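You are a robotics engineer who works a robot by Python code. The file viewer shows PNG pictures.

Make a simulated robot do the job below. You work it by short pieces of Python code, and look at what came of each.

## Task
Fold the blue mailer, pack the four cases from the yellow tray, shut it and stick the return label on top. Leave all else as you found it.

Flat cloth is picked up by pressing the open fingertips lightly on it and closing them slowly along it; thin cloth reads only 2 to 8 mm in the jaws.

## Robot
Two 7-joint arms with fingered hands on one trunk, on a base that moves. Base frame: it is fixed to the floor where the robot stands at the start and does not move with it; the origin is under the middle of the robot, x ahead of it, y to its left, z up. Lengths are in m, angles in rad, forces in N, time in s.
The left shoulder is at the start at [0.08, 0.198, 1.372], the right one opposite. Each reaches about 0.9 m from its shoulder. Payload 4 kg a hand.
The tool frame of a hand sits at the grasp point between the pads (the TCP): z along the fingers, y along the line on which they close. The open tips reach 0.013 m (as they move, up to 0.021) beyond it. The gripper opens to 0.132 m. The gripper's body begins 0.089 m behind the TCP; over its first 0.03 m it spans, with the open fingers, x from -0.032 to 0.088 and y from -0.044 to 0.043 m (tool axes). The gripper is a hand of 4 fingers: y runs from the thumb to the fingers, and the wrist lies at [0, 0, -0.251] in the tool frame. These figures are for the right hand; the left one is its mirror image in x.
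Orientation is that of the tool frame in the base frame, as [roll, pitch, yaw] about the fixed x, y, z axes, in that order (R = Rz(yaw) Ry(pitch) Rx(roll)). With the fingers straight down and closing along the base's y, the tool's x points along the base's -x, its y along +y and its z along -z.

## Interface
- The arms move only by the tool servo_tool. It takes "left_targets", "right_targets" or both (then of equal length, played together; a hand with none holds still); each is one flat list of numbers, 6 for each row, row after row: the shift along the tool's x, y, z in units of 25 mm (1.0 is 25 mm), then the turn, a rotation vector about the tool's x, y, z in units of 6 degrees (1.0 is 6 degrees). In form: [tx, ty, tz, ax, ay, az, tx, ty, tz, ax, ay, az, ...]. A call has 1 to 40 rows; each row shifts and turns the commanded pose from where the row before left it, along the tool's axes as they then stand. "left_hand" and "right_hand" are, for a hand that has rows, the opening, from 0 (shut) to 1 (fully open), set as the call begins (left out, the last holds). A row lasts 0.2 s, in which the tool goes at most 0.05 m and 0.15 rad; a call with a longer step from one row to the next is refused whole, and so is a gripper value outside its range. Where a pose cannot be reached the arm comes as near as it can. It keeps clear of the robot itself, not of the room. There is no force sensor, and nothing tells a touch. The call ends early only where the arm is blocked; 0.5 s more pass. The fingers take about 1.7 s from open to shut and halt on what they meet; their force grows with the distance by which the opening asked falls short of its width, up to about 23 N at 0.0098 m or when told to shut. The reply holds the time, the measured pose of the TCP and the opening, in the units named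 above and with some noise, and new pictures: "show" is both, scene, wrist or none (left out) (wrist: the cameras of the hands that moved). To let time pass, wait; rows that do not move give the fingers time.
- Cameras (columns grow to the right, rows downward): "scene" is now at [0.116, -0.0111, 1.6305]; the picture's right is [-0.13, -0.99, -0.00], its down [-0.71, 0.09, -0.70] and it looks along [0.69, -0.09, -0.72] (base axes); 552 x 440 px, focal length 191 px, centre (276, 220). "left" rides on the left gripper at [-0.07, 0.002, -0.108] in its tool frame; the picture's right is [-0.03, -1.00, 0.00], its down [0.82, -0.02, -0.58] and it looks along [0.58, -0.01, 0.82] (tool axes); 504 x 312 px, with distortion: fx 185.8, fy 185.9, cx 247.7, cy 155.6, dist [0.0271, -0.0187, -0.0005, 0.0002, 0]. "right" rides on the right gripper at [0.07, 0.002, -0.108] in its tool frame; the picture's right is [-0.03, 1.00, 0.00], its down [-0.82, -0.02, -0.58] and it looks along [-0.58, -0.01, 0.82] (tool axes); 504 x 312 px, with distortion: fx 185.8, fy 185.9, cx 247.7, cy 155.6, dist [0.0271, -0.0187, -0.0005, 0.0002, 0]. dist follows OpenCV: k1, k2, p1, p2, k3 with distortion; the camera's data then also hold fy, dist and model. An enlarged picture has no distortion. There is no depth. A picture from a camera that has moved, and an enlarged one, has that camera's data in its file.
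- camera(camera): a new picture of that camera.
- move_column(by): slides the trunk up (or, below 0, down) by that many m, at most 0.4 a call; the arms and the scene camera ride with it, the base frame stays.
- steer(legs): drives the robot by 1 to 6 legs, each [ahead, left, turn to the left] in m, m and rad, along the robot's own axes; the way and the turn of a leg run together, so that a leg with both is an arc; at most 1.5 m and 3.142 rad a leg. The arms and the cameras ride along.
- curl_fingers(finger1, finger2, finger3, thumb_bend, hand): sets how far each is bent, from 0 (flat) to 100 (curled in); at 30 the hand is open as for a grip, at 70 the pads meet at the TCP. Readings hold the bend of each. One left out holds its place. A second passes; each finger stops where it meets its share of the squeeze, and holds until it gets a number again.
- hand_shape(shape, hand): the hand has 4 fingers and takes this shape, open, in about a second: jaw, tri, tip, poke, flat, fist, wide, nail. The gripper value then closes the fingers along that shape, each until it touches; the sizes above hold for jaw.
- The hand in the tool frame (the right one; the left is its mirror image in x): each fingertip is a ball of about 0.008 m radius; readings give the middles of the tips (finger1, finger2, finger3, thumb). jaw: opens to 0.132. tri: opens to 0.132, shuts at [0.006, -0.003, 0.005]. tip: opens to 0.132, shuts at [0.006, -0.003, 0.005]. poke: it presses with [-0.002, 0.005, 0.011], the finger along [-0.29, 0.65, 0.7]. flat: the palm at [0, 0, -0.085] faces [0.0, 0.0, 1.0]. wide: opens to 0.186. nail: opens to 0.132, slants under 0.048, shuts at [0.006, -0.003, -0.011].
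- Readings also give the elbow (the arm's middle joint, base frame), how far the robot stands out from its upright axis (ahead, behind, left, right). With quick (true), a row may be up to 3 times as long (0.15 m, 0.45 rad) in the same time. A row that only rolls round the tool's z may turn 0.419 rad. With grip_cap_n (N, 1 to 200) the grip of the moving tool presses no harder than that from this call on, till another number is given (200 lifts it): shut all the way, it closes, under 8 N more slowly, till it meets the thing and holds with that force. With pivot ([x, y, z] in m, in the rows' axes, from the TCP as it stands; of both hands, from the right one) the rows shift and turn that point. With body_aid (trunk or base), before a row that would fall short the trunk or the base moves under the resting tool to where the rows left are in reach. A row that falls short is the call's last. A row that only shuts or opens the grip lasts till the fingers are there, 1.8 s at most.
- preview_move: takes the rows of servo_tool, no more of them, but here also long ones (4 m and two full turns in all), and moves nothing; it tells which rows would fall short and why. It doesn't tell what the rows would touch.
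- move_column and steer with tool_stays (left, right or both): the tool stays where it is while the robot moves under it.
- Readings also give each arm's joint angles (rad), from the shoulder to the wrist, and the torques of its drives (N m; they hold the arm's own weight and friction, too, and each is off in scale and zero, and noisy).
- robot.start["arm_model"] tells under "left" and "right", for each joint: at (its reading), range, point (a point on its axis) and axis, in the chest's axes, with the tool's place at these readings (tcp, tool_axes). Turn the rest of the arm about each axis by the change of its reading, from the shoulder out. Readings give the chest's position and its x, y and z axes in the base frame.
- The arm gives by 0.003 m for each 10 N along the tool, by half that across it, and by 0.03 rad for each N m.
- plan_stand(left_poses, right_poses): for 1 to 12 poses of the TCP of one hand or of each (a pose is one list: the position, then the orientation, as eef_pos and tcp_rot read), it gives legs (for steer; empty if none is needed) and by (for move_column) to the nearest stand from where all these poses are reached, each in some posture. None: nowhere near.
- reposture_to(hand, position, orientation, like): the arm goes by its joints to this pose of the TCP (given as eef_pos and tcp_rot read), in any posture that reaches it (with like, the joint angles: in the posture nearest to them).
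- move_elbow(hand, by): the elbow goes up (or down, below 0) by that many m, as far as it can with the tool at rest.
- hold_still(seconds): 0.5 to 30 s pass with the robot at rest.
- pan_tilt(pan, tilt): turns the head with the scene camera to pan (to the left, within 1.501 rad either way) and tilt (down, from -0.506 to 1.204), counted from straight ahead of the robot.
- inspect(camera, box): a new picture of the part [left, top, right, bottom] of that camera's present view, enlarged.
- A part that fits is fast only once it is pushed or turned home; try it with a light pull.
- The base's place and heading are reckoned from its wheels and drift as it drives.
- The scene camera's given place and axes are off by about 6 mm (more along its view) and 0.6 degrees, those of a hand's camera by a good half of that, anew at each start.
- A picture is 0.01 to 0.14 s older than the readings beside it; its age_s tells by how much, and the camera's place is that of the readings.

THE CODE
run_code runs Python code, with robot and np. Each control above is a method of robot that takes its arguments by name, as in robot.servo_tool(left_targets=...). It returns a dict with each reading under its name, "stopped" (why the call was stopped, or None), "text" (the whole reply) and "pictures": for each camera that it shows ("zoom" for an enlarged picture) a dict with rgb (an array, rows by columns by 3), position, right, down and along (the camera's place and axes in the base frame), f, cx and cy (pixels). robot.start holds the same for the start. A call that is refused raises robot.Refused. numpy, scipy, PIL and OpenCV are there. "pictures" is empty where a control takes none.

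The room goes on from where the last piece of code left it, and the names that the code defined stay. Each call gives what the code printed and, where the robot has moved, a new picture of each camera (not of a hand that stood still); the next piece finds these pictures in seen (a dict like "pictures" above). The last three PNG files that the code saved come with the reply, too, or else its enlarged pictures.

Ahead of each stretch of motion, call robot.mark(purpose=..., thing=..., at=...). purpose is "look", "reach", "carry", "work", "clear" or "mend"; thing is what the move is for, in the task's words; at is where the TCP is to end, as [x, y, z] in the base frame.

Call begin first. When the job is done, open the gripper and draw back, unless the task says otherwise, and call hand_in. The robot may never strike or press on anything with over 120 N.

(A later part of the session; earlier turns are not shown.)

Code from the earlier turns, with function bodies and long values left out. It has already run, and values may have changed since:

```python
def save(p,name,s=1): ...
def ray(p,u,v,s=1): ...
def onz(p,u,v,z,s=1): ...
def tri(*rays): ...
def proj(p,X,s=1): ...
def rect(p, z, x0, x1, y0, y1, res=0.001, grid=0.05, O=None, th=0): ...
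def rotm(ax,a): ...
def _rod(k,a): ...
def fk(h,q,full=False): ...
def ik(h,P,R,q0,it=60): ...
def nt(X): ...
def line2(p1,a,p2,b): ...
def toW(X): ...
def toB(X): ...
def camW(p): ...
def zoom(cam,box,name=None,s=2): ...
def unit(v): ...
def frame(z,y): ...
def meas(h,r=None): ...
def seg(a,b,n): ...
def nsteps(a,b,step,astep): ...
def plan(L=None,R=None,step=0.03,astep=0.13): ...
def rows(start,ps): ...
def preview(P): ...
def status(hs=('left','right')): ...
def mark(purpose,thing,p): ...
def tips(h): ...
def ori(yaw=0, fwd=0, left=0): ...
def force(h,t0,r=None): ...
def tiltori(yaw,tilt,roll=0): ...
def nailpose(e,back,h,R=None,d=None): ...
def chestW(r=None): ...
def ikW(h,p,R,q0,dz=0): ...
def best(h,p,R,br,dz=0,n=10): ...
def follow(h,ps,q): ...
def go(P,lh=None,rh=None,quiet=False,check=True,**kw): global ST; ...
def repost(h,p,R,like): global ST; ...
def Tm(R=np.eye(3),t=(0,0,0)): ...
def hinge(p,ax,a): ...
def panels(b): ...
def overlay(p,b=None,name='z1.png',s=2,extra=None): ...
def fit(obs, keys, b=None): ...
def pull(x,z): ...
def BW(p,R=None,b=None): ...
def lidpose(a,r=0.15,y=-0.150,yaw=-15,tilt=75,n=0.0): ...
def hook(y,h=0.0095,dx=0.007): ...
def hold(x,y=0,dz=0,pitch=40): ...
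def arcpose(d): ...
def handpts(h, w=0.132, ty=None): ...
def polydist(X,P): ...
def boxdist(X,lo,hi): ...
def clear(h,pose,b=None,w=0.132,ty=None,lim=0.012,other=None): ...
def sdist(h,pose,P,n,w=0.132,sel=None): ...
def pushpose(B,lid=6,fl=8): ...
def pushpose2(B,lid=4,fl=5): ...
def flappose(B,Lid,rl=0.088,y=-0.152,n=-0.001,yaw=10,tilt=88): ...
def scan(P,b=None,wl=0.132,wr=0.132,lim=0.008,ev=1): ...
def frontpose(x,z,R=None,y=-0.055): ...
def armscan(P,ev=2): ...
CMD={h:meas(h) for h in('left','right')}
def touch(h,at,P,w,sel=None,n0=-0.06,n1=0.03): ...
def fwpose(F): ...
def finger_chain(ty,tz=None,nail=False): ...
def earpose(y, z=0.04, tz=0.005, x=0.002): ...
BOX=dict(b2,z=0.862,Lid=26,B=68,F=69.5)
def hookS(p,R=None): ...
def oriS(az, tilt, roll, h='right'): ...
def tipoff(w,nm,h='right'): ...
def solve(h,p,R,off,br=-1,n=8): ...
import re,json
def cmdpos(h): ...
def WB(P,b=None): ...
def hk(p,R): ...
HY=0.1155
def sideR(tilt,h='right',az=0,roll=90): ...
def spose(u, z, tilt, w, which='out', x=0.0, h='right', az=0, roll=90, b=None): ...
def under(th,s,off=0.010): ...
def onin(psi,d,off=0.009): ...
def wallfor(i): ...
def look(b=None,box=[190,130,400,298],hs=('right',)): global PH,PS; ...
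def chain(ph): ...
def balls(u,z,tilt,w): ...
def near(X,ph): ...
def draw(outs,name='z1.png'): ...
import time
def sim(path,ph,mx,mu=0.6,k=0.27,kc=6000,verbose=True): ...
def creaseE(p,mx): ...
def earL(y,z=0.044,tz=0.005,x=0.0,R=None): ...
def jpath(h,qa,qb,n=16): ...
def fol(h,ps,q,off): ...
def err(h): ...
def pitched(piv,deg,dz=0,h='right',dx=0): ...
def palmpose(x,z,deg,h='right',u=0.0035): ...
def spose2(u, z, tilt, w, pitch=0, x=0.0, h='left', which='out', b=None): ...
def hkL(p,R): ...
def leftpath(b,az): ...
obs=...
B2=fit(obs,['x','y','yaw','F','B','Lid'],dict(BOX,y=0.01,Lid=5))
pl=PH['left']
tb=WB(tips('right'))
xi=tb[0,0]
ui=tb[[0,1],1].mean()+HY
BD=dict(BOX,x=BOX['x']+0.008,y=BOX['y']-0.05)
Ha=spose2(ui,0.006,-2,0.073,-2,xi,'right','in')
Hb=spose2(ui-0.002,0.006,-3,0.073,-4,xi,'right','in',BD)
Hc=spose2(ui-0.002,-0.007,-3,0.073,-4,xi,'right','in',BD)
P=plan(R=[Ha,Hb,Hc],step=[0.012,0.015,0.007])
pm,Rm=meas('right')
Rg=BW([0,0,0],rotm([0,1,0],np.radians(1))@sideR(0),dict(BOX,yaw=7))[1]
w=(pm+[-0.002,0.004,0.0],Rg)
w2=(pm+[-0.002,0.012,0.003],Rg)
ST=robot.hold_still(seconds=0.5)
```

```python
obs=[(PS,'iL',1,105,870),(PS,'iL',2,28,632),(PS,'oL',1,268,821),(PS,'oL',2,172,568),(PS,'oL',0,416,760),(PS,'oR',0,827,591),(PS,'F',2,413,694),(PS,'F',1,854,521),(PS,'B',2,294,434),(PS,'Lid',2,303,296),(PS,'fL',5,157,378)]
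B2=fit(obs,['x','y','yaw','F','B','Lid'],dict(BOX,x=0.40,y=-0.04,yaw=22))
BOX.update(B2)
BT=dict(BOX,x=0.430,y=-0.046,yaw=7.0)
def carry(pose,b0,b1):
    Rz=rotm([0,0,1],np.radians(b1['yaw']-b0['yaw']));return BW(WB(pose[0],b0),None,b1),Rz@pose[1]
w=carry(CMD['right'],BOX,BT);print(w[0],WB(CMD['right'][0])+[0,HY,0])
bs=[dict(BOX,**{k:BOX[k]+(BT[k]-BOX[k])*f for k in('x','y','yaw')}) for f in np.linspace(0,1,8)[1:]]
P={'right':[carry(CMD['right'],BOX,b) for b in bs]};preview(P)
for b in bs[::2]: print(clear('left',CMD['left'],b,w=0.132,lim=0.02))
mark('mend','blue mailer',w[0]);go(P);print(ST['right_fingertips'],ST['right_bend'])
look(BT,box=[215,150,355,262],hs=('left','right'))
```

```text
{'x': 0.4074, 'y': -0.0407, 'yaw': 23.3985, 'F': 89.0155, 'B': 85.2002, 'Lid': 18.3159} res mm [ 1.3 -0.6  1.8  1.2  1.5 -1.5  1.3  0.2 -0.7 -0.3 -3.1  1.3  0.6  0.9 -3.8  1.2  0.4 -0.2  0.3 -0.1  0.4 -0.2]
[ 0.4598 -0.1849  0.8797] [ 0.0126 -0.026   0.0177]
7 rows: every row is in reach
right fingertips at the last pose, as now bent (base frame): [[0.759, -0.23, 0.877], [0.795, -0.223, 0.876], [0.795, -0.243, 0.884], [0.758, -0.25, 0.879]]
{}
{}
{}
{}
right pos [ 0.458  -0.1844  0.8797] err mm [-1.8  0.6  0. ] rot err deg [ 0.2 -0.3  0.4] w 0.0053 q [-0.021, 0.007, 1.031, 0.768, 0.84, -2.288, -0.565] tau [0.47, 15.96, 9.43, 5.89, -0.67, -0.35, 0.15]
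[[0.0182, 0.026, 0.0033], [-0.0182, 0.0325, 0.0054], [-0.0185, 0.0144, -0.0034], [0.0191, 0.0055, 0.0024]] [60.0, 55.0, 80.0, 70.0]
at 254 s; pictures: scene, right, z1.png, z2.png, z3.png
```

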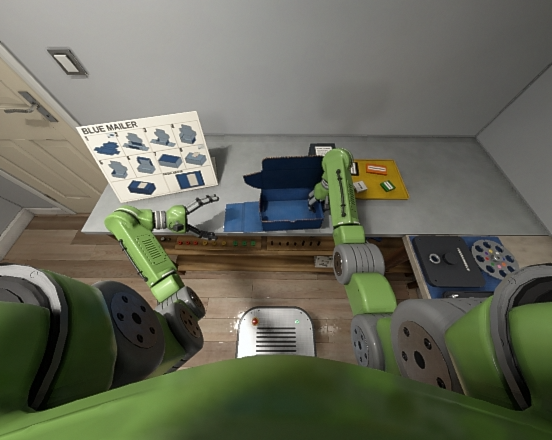

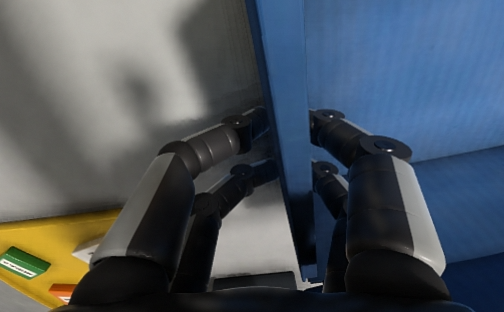

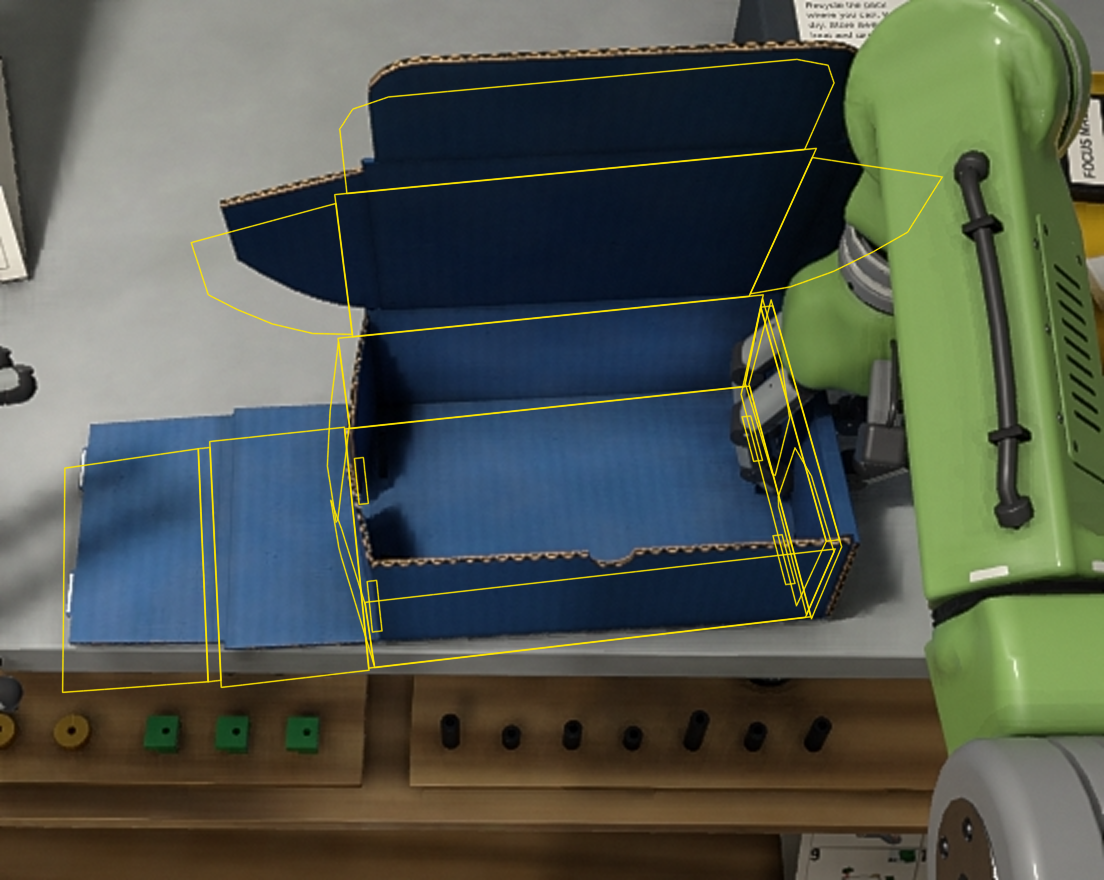

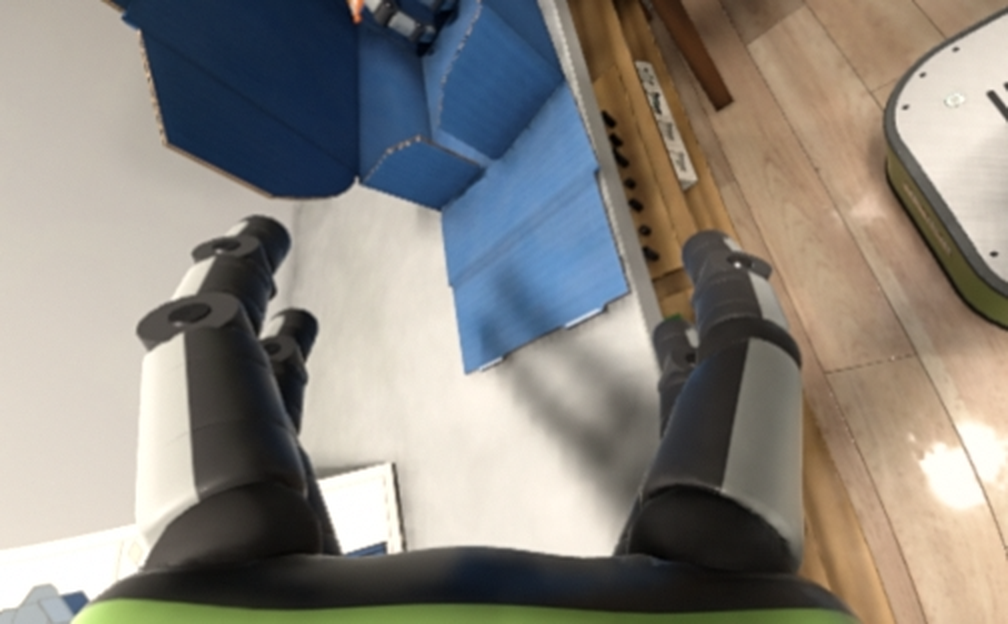

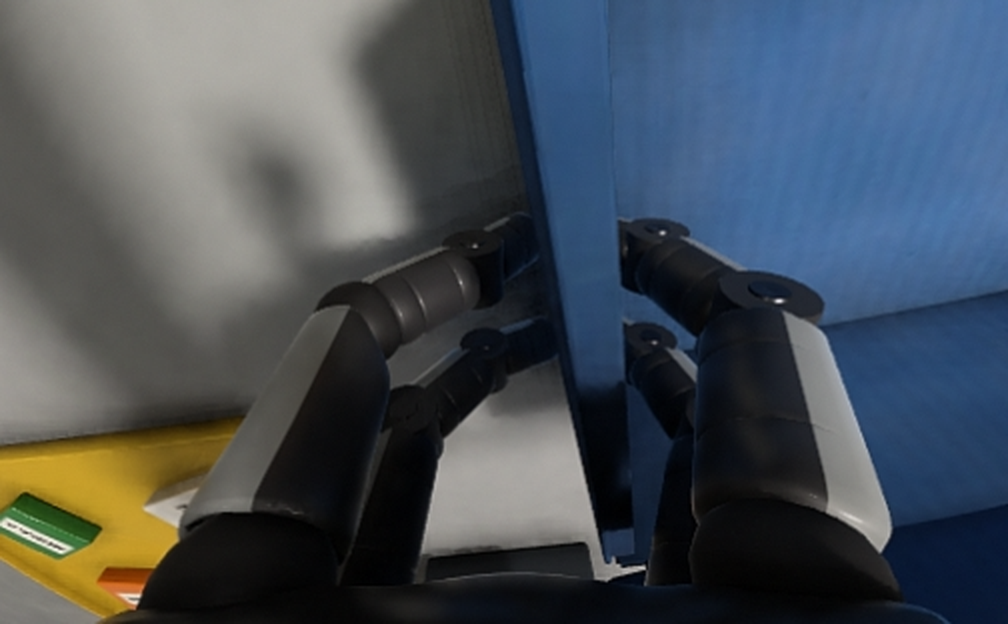

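```python
def look(b=None,box=[190,130,400,298],hs=('right',),wait=1.5):
    global PS,PH
    time.sleep(wait);PH={}
    for k,h in enumerate(hs): PH[h]=camW(robot.camera(camera=h)['pictures'][h])
    PS=zoom('scene',box,'z1.png',2)
    if b is not None: overlay(PS,b,'z1.png')
    for k,h in enumerate(hs): save(PH[h],f'z{k+2}.png',2)
obs=[(PS,'iL',1,70,642),(PS,'iL',2,91,424),(PS,'oL',1,226,649),(PS,'oL',2,234,409),(PS,'oL',0,384,642),(PS,'oR',0,832,618),(PS,'F',2,372,565),(PS,'F',1,853,540),(PS,'B',2,364,311),(PS,'Lid',2,361,159),(PS,'fL',5,219,203)]
B2=fit(obs,['x','y','yaw','F','B','Lid'],BT);pl=PH['left']
B3=fit([(pl,'iL',2,467,373),(pl,'iL',1,628,291),(pl,'oL',2,450,287),(pl,'oL',3,441,209),(pl,'oL',0,564,78),(pl,'oL',1,598,168),(pl,'B',2,360,182)],['x','y','yaw','z'],B2)
BOX.update(B2);print(WB(tips('right')).round(4)+[0,HY,0],panels(BOX)['iL'][1],WB(panels(BOX)['fL']).round(3))
pm,Rm=meas('right');print(WB(np.array([[0,0,-0.2],[0,0,-0.251]])@Rm.T+pm))
```

```text
{'x': 0.4392, 'y': -0.0557, 'yaw': 3.2561, 'F': 91.3048, 'B': 84.8825, 'Lid': 17.5866} res mm [ 3.2  1.6  1.3  1.6  2.7  0.2  1.4 -0.3 -3.4 -0.4 -5.8 -1.   1.   0.6 -4.2  0.3  1.1  0.2  1.2  0.3  1.4 -0.4]
{'x': 0.4449, 'y': -0.0565, 'yaw': 2.9, 'z': 0.863} res mm [-1.2 -1.1  1.2 -1.  -2.  -3.3 -2.1  3.8  3.7  4.   1.  -1.7 -1.3 -1.2]
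[[-0.0008  0.0152  0.0147]
 [ 0.0361  0.0138  0.0122]
 [ 0.0327 -0.004   0.0209]
 [-0.006  -0.0046  0.0155]] [0.3559 0.2105 0.862 ] [[0.08  0.105 0.077]
 [0.079 0.125 0.082]
 [0.076 0.144 0.098]
 [0.071 0.159 0.118]
 [0.067 0.17  0.136]
 [0.056 0.17  0.187]
 [0.051 0.105 0.208]]
[[ 0.0137 -0.1308  0.2177]
 [ 0.0142 -0.1311  0.2687]]
at 254 s; pictures: none, as the robot has not moved
```

```python
BOX.update(x=0.441,y=-0.056,yaw=3.1)
BT=dict(BOX,x=0.429,y=-0.052,yaw=7.0)
bs=[dict(BOX,**{k:BOX[k]+(BT[k]-BOX[k])*f for k in('x','y','yaw')}) for f in np.linspace(0,1,4)[1:]]
P={'right':[carry(CMD['right'],BOX,b) for b in bs]}
mark('mend','blue mailer',P['right'][-1][0]);go(P,quiet=True);BOX.update(BT)
ST=robot.curl_fingers(finger1=72,finger2=30,finger3=74,thumb_bend=84,hand='right')
print(ST['right_fingertips'],ST['right_bend'],WB(tips('right')).round(4)+[0,HY,0])
look(BOX,box=[215,150,355,262],hs=('left','right'))
```

```text
[[0.0183, 0.0269, 0.0082], [-0.0182, 0.0576, 0.0072], [-0.0178, 0.0037, 0.0053], [0.0189, 0.0055, -0.0065]] [58.0, 40.0, 74.0, 73.0] [[-0.0015  0.0165  0.0111]
 [ 0.0408  0.0384  0.0118]
 [ 0.0286 -0.0141  0.0135]
 [-0.0066 -0.0043  0.0258]]
at 257 s; pictures: scene, right, z1.png, z2.png, z3.png
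```

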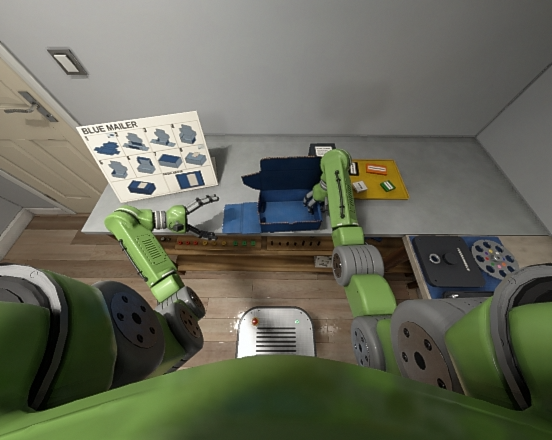

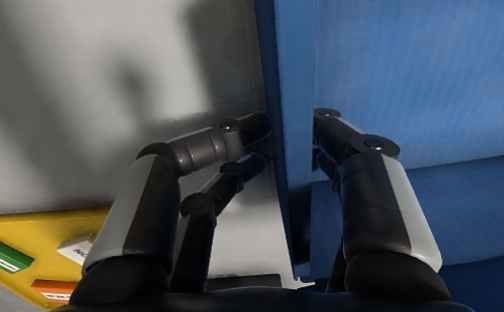

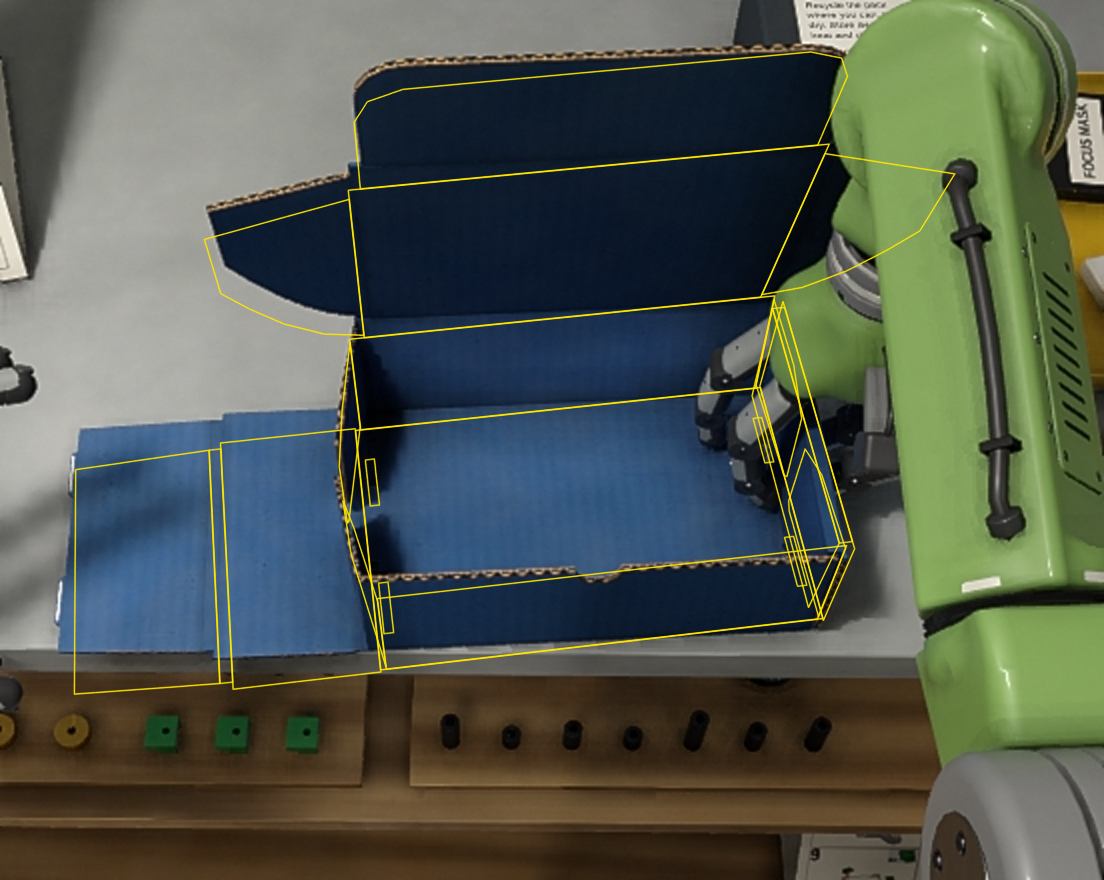

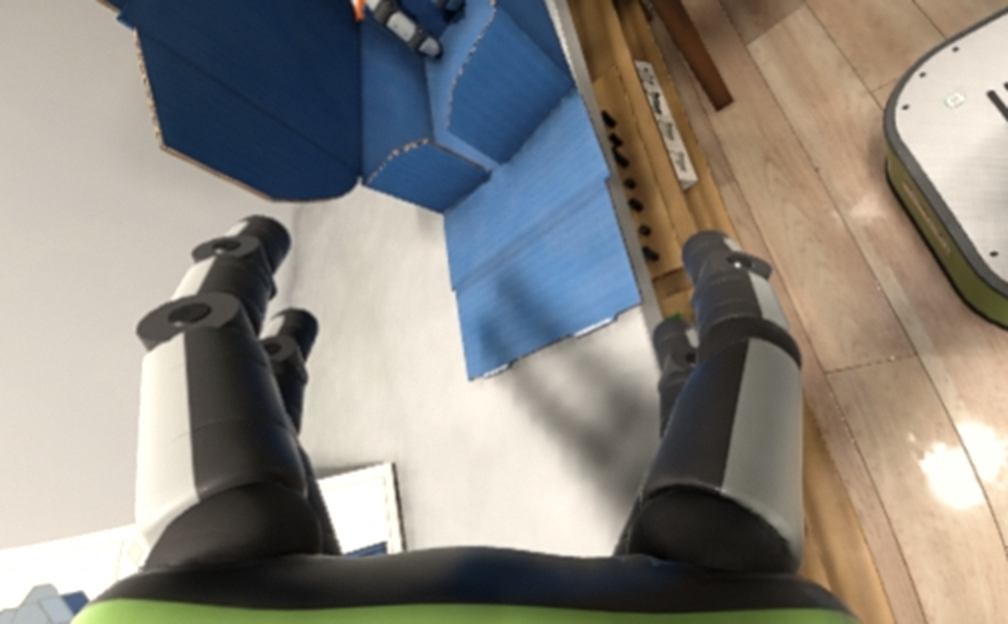

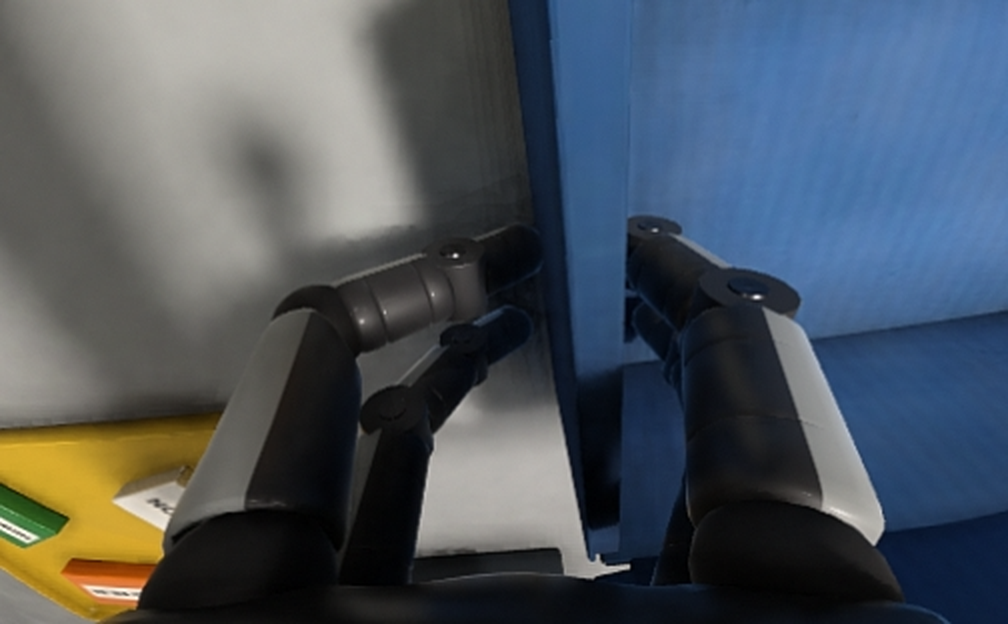

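```python
def tipsnow(h):
    t=robot.preview_move(**{h+'_targets':[0,0,0,0,0,0]})['text']
    return toW(np.array(json.loads(re.search(r'\(base frame\): (\[\[.*?\]\])',t).group(1))))
obs=[(PS,'iL',1,59,652),(PS,'iL',2,80,430),(PS,'oL',1,214,658),(PS,'oL',2,222,414),(PS,'oL',0,373,652),(PS,'oR',0,822,628),(PS,'F',2,360,580),(PS,'F',1,843,557),(PS,'B',2,354,320),(PS,'Lid',2,348,164),(PS,'fL',5,205,209)]
B2=fit(obs,['x','y','yaw','F','B','Lid'],BOX);pl=PH['left']
B3=fit([(pl,'iL',2,470,379),(pl,'iL',1,641,302),(pl,'oL',2,452,292),(pl,'oL',3,444,213),(pl,'oL',0,577,89),(pl,'oL',1,612,177),(pl,'B',2,363,186)],['x','y','yaw','z'],B2)
BOX.update(B2);BOX['x']+=0.002
T=tipsnow('right');print(WB(T).round(4)+[0,HY,0],(T-CMD['right'][0])@CMD['right'][1])
```

```text
{'x': 0.4339, 'y': -0.05, 'yaw': 3.1338, 'F': 88.7894, 'B': 85.6378, 'Lid': 15.8191} res mm [ 2.5  0.7  1.3  2.2  2.7  0.   2.3  0.9 -3.7 -1.  -5.7 -1.1  0.8  0.9 -3.8 -0.1  0.7  0.2  1.   0.4  1.7 -0.5]
{'x': 0.439, 'y': -0.0488, 'yaw': 2.1027, 'z': 0.8613} res mm [-0.   0.9 -0.2  0.9  0.3 -2.4 -0.3  3.9  1.  -0.2 -1.5 -1.3  0.5 -1.6]
[[-0.0008  0.0153  0.01  ]
 [ 0.0392  0.0395  0.011 ]
 [ 0.0308 -0.0139  0.013 ]
 [-0.0054 -0.0062  0.025 ]] [[ 0.0185  0.0277  0.008 ]
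 [-0.0173  0.0575  0.0064]
 [-0.017   0.0035  0.0044]
 [ 0.0201  0.0057 -0.0069]]
at 257 s; pictures: scene
```

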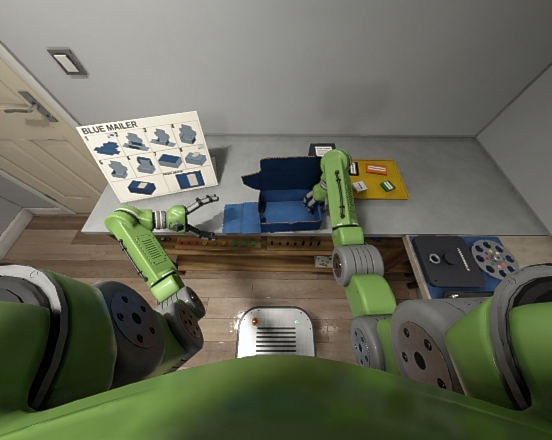

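```python
ST=robot.curl_fingers(finger2=14,finger3=81,hand='right')
print(ST['right_fingertips'],ST['right_bend'],WB(tips('right')).round(4)+[0,HY,0])
look(BOX,box=[215,150,355,262],hs=('left',));T=tipsnow('right');print((T-CMD['right'][0])@CMD['right'][1])
```

```text
[[0.0178, 0.026, 0.0099], [-0.0185, 0.0825, 0.0], [-0.0181, 0.0036, -0.0016], [0.0183, 0.0038, -0.0162]] [58.0, 23.0, 76.0, 65.0] [[-0.0011  0.0152  0.0105]
 [ 0.0435  0.0654  0.0202]
 [ 0.0311 -0.0125  0.0213]
 [-0.0046 -0.007   0.0364]]
[[ 0.0186  0.0267  0.01  ]
 [-0.0167  0.0826 -0.0006]
 [-0.0169  0.0045 -0.0026]
 [ 0.0194  0.0047 -0.016 ]]
at 258 s; pictures: scene, right, z1.png, z2.png
```

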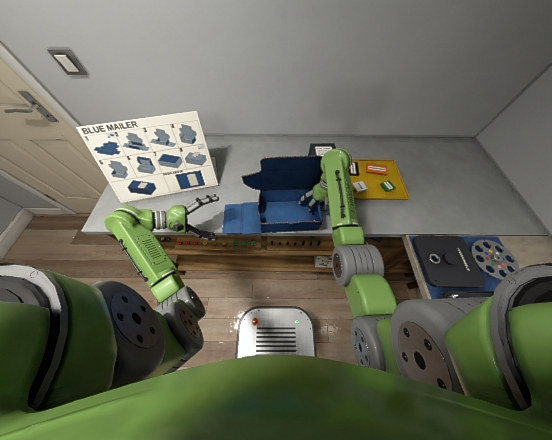

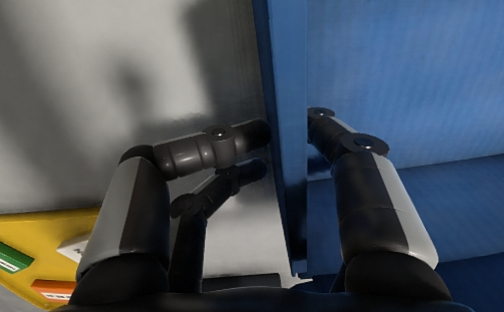

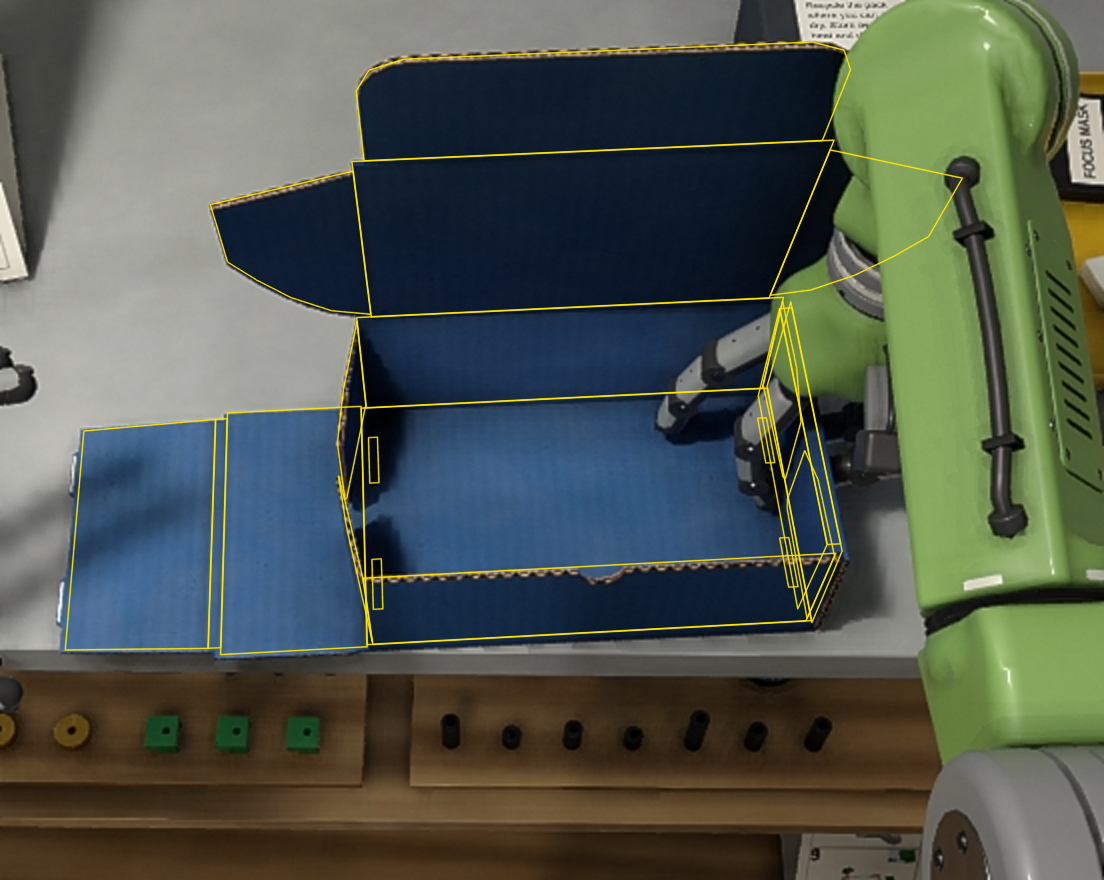

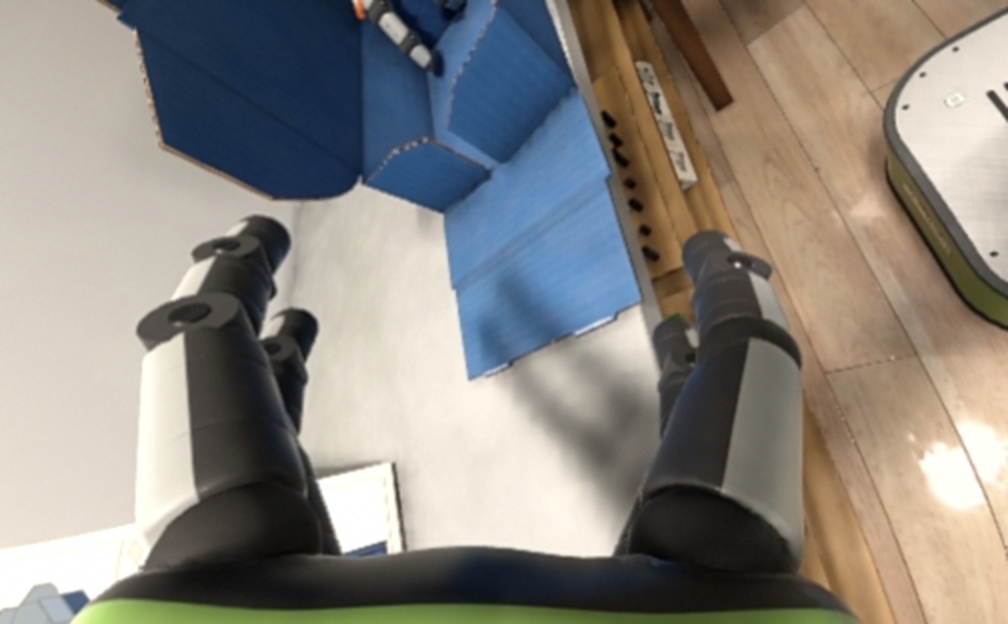

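```python
piv=tips('right')[0]+BW([0,-0.012,0])-BW([0,0,0])
def about(pose,piv,Rw): return (piv+Rw@(pose[0]-piv),Rw@pose[1])
c=CMD['right'];wa=about(c,piv,rotm([0,0,1],np.radians(11)))
Rz7=rotm([0,0,1],np.radians(7));wb=about(wa,piv,Rz7@rotm([1,0,0],np.radians(-7))@rotm([0,1,0],np.radians(4))@Rz7.T)
wc=(wb[0]+[0,0,-0.007],wb[1])
go({'right':seg(c,wa,4)},quiet=True)
look(dict(BOX),box=[215,150,355,262],hs=('left',));print(ST['right_fingertips'])
```

```text
[[0.0185, 0.0274, 0.012], [-0.0183, 0.09, -0.0027], [-0.0176, 0.0048, -0.007], [0.0181, 0.004, -0.0247]]
at 259 s; pictures: scene, right, z1.png, z2.png
```

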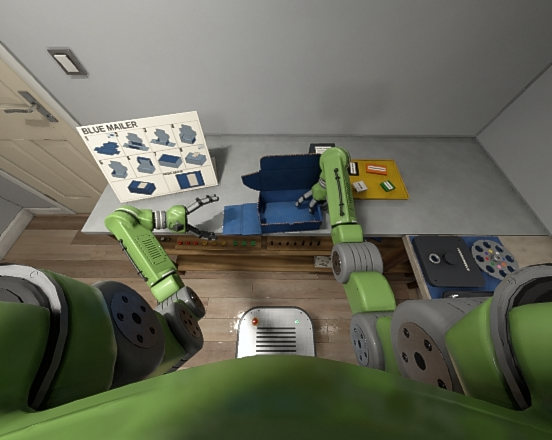

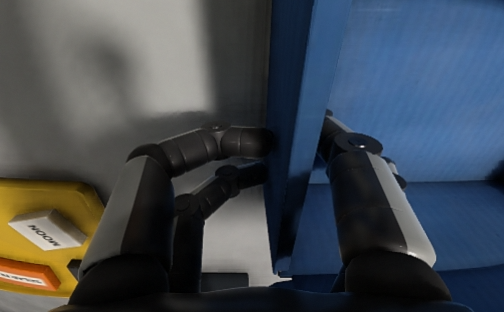

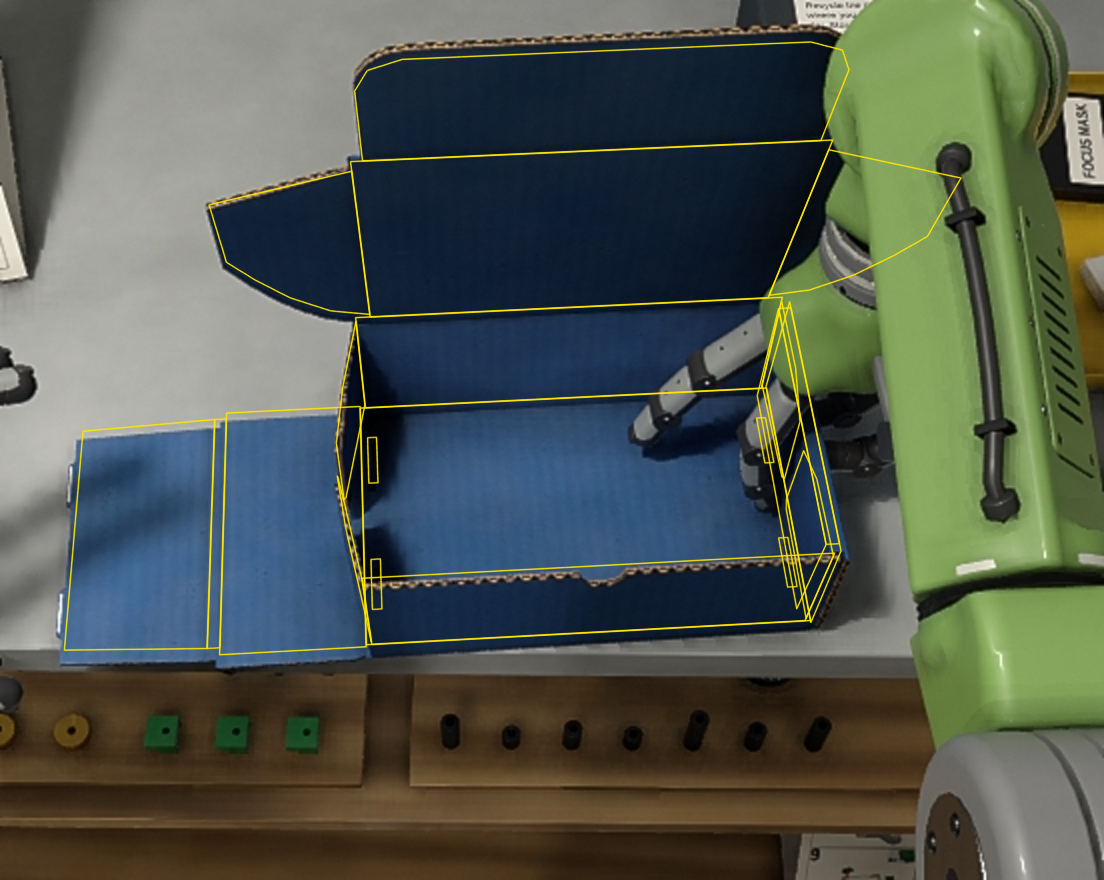

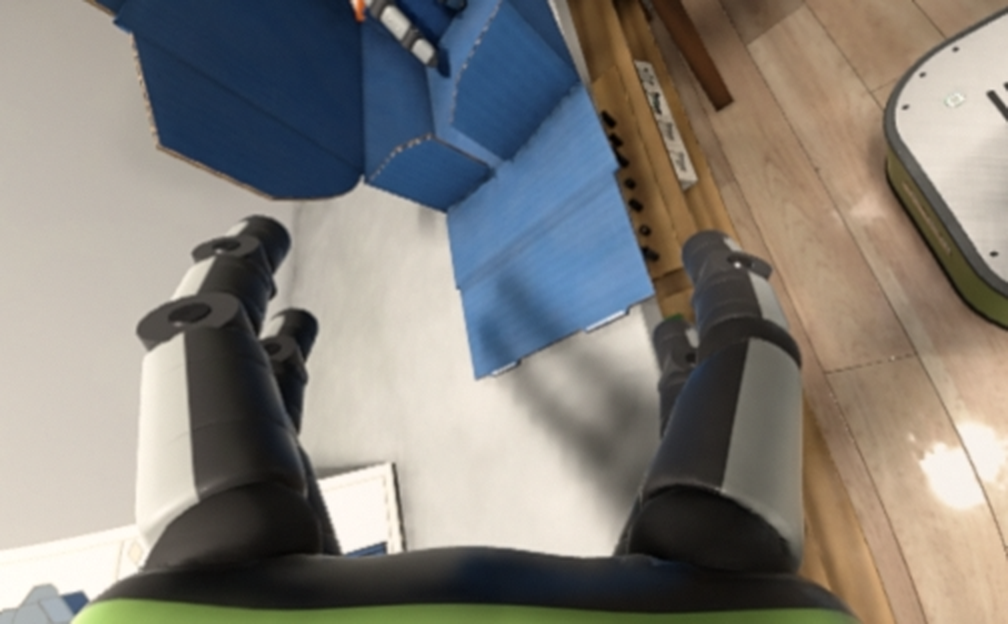

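```python
piv=tips('right')[0];Rz4=rotm([0,0,1],np.radians(4))
c=CMD['right'];wb=about(c,piv,Rz4@rotm([1,0,0],np.radians(-6))@rotm([0,1,0],np.radians(4))@Rz4.T);wb=(wb[0]+[0,0,-0.008],wb[1])
c1=(c[0]+[0,0,-0.007],c[1])
mark('work','blue mailer lid',wb[0])
go({'right':[c1]+seg(c1,wb,3)});print(ST['right_fingertips'],ST['right_bend'])
look(dict(BOX),box=[215,150,355,262],hs=('left',))
zl=zoom('left',[270,70,370,170],'z3.png',2)
```

```text
right pos [ 0.4604 -0.1742  0.885 ] err mm [ 0.5  1.  11.8] rot err deg [ 1.7 -0.2 -0.4] w 0.031 q [-0.086, 0.117, 0.977, 0.684, 0.812, -2.368, -0.705] tau [-3.18, 5.97, 2.73, 0.03, 0.2, 0.62, -0.25]
[[0.0175, 0.0285, 0.0121], [-0.0183, 0.09, -0.0027], [-0.0179, 0.0065, -0.0078], [0.0174, 0.0023, -0.0248]] [55.0, 15.0, 79.0, 87.0]
at 260 s; pictures: scene, right, z1.png, z2.png, z3.png
```

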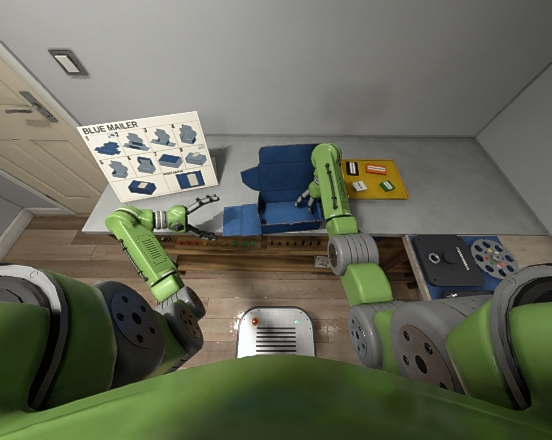

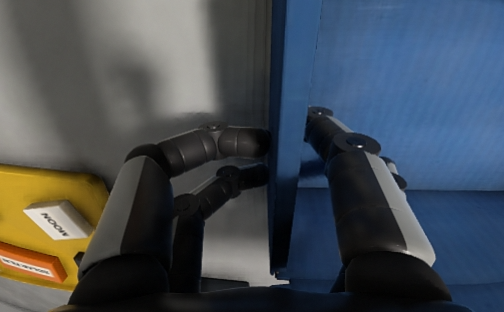

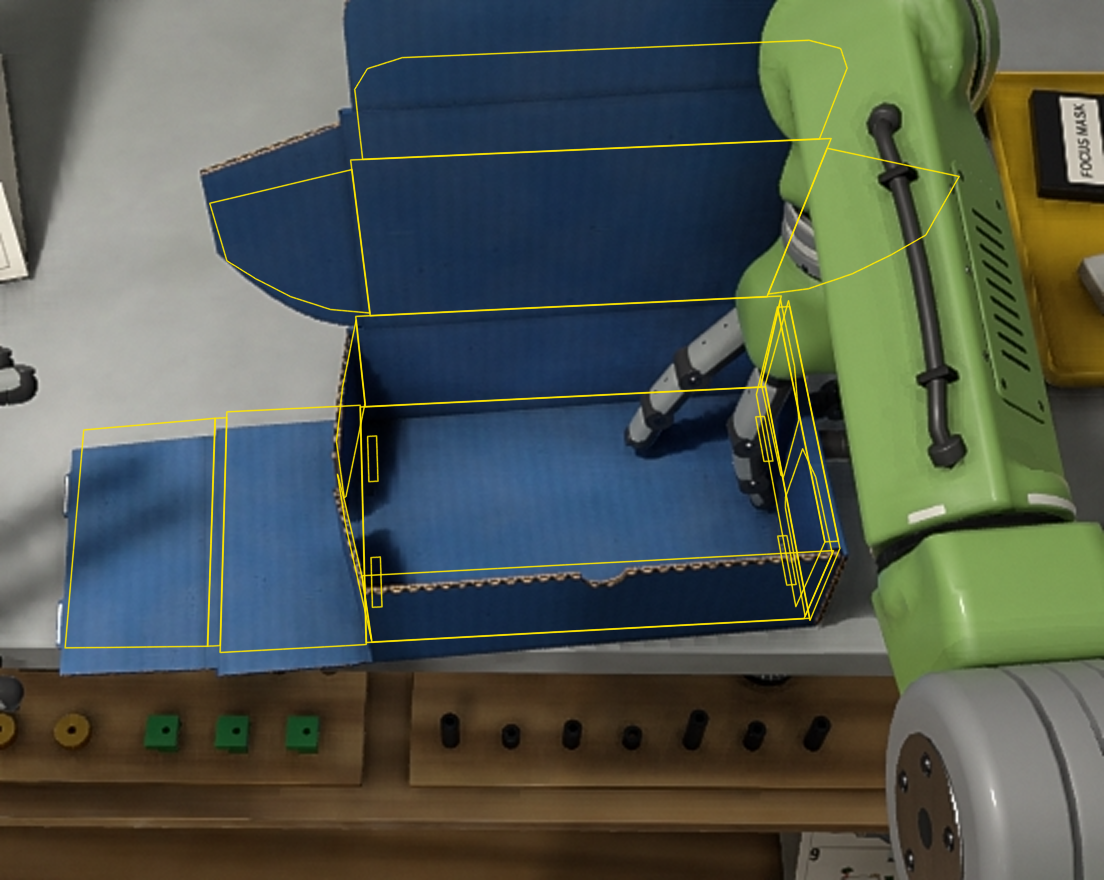

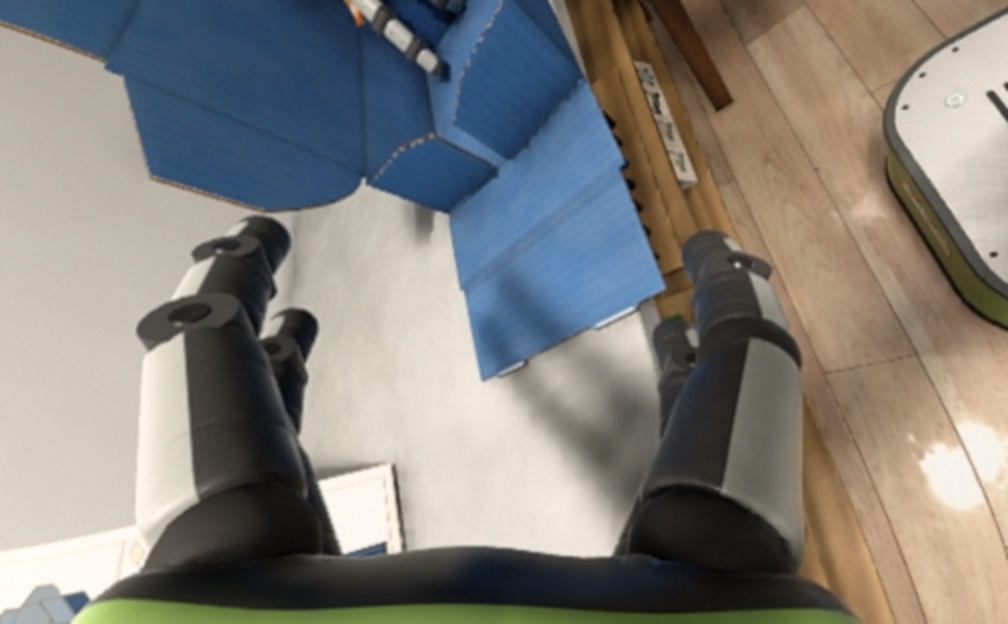

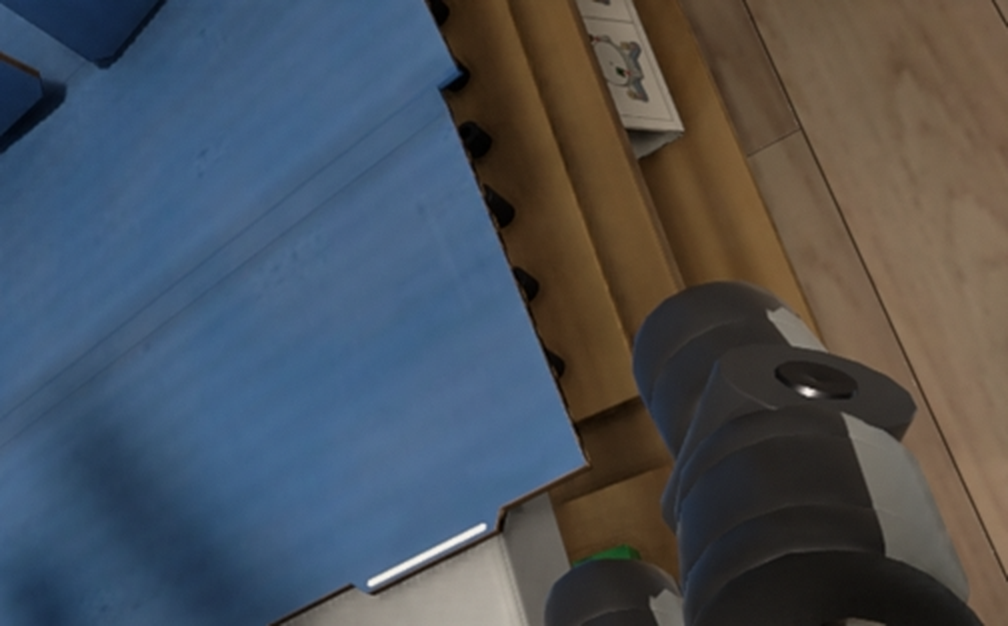

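```python
obs=[(PS,'iL',1,61,674),(PS,'iL',2,73,450),(PS,'oL',1,218,675),(PS,'oL',2,219,428),(PS,'oL',0,373,664),(PS,'oR',0,820,627),(PS,'F',2,365,592),(PS,'F',1,843,557),(PS,'B',2,349,327),(PS,'Lid',2,338,109),(PS,'fL',5,200,171)]
B2=fit(obs,['x','y','yaw','F','B','Lid'],BOX);pl=PH['left']
B3=fit([(pl,'iL',2,482,380),(zl,'iL',1,588,464),(pl,'oL',2,461,291),(pl,'oL',3,450,213),(pl,'oL',0,584,80),(zl,'oL',1,461,74),(pl,'B',2,364,182)],['x','y','yaw','z'],B2)
print('corner',onz(zl,588,464,0.862,2),'table edge',onz(zl,506,548,0.860,2),onz(zl,520,620,0.860,2),panels(B2)['iL'][1],panels(B3)['iL'][1])
BOX.update(B2);BOX.update(x=(B2['x']+B3['x'])/2,y=(B2['y']+B3['y'])/2,yaw=(B2['yaw']+B3['yaw'])/2,eBL=79,eFL=79);print(WB(panels(BOX)['fL']).round(3))
def spose2(u,z,tilt,w,pitch=0,x=0.0,h='left',which='out',b=None,az=0):
    s=-1 if h=='right' else 1;R=rotm([0,0,1],s*np.radians(az))@rotm([1,0,0],-s*np.radians(tilt))@rotm([0,1,0],-np.radians(pitch))@sideR(0,h);t=w/2+0.008
    o=np.array([-s*0.018,{'out':-t,'in':t,'mid':0}[which],np.interp(t,[0.074,0.101],[0.005,-0.013])])
    return BW(np.array([x,s*(HY-u),z])-R@o,R,b)
yc=panels(BOX)['iL'][1][1];RhL=oriS(20,66,80,'left')
A=[hkL([0.337,yc+0.022,0.843],RhL),hkL([0.341,yc-0.012,0.836],RhL),hkL([0.342,yc-0.016,0.869],oriS(19,66,84,'left')),
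   spose2(-0.131,0.036,68,0.132,0,-0.082,az=10),spose2(-0.10,0.043,72,0.132,0,-0.04,az=5),spose2(-0.07,0.037,77,0.132,0,-0.014),spose2(-0.056,0.038,81,0.132,0,-0.006)]
P=plan(L=A,step=[0.02,0.018,0.015,0.018,0.018,0.018,0.015]);preview(P);armscan(P,2);scan(P,wl=0.132,wr=0.03,lim=0.004)
o=[sim([(-0.139,0.007,66,0.132),(-0.128,0.034,68,0.132),(-0.10,0.042,72,0.132),(-0.07,0.037,77,0.132),(-0.056,0.038,81,0.132)],[9,3,3],[9,3,3],mu) for mu in(1.0,)]
```

```text
{'x': 0.4287, 'y': -0.0494, 'yaw': 4.8642, 'F': 88.9413, 'B': 82.8979, 'Lid': 5.0034} res mm [ 2.   0.1  1.8  1.5  2.  -0.2  0.7  1.5 -2.1 -0.8 -3.7 -0.6 -0.   1.  -3.  -0.3  0.   0.1  1.2  0.4  1.  -0.6]
{'x': 0.4317, 'y': -0.0481, 'yaw': 3.7837, 'z': 0.8634} res mm [-0.5  0.3 -1.4  1.2 -0.8 -2.5 -1.   2.4  2.7 -2.1 -1.1 -1.6  1.6  2.6]
corner [0.3449 0.2163 0.862 ] table edge [0.3617 0.2233 0.86  ] [0.3629 0.2353 0.86  ] [0.3381 0.2144 0.862 ] [0.346  0.2173 0.8634]
[[0.084 0.105 0.076]
 [0.084 0.125 0.082]
 [0.084 0.144 0.098]
 [0.085 0.159 0.118]
 [0.086 0.171 0.137]
 [0.088 0.171 0.189]
 [0.089 0.105 0.211]]
17 rows: every row is in reach
left fingertips at the last pose, as now bent (base frame): [[0.687, 0.018, 1.047], [0.722, 0.026, 1.047], [0.717, 0.048, 0.9], [0.682, 0.04, 0.9]]
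l 0 [0.362 0.226 0.943] [ 0.68  0.02  0.21  1.65  2.3  -2.64  0.17] j3 [-0.01  0.2   1.15] j4 [0.05 0.25 0.99] 
l 2 [0.348 0.216 0.924] [ 0.69 -0.01  0.15  1.68  2.27 -2.6  -0.13] j3 [-0.01  0.2   1.15] j4 [0.03 0.24 0.99] 
l 4 [0.343 0.194 0.911] [ 0.65 -0.04  0.1   1.72  2.18 -2.5  -0.34] j3 [-0.02  0.2   1.15] j4 [0.02 0.23 0.99] 
l 6 [0.344 0.176 0.918] [ 0.6  -0.07  0.11  1.77  2.14 -2.44 -0.36] j3 [-0.02  0.2   1.15] j4 [0.01 0.22 0.98] 
l 8 [0.341 0.172 0.94 ] [ 0.6  -0.09  0.14  1.82  2.21 -2.5  -0.3 ] j3 [-0.02  0.19  1.15] j4 [0.02 0.22 0.99] 
l 10 [0.353 0.173 0.968] [ 0.57 -0.01  0.18  1.75  2.39 -2.64 -0.25] j3 [-0.01  0.2   1.15] j4 [0.04 0.24 0.99] 
l 12 [0.381 0.156 0.974] [ 0.5   0.1   0.14  1.64  2.35 -2.55 -0.33] j3 [0.   0.21 1.15] j4 [0.07 0.25 1.  ] 
l 14 [0.408 0.136 0.975] [ 0.42  0.21  0.1   1.5   2.34 -2.48 -0.44] j3 [0.02 0.22 1.15] j4 [0.1  0.25 1.01] 
l 16 [0.43  0.117 0.974] [ 0.37  0.32  0.03  1.34  2.35 -2.4  -0.59] j3 [0.04 0.22 1.16] j4 [0.12 0.25 1.01] 
4 {'left': {'table': ('f3tip', 4)}}
5 {'left': {'table': ('f3tip', 2)}}
6 {'left': {'iL': ('f32', -4), 'table': ('f3tip', 2)}}
7 {'left': {'iL': ('f32', -7), 'table': ('f3tip', 1)}}
8 {'left': {'iL': ('f3tip', -2)}}
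[-0.128  0.034 68.     0.132] [15.  8.  7.] [('out', 10, 2, 0.075, 0.4)]
[-0.1    0.042 72.     0.132] [24.  7.  6.] [('out', 17, 2, 0.025, 0.7)]
[-0.07   0.037 77.     0.132] [34.  1.  0.] [('out', 17, 1, 0.003, 1.3)]
[-0.056  0.038 81.     0.132] [42. -0. -0.] [('out', 17, 0, 0.067, 1.7)]
at 260 s; pictures: scene
```

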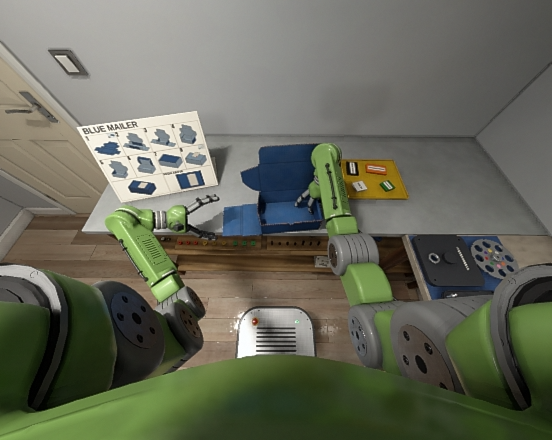

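```python
A[0]=hkL([0.339,yc+0.022,0.843],RhL);A[1]=hkL([0.3435,yc-0.012,0.836],RhL);A[2]=hkL([0.3445,yc-0.016,0.869],oriS(19,66,84,'left'))
mark('reach','left side wall of the blue mailer',A[1][0]);go(plan(L=A[:2],step=[0.02,0.018]),quiet=True)
mark('work','left side wall of the blue mailer',A[-1][0]);go(plan(L=A[2:],step=[0.015,0.018,0.018,0.018,0.015]))
look(dict(BOX,oL=42),box=[205,150,345,262],hs=('left',))
```

```text
left pos [0.4302 0.1154 0.9745] err mm [ 0.5 -1.1  0.6] rot err deg [ 0.   0.1 -0.1] w 0.1309 q [0.374, 0.291, 0.073, 1.319, 2.351, -2.4, -0.59] tau [-1.06, 13.64, 9.88, 6.47, 1.5, 1.25, 0.07]
at 265 s; pictures: scene, left, z1.png, z2.png
```

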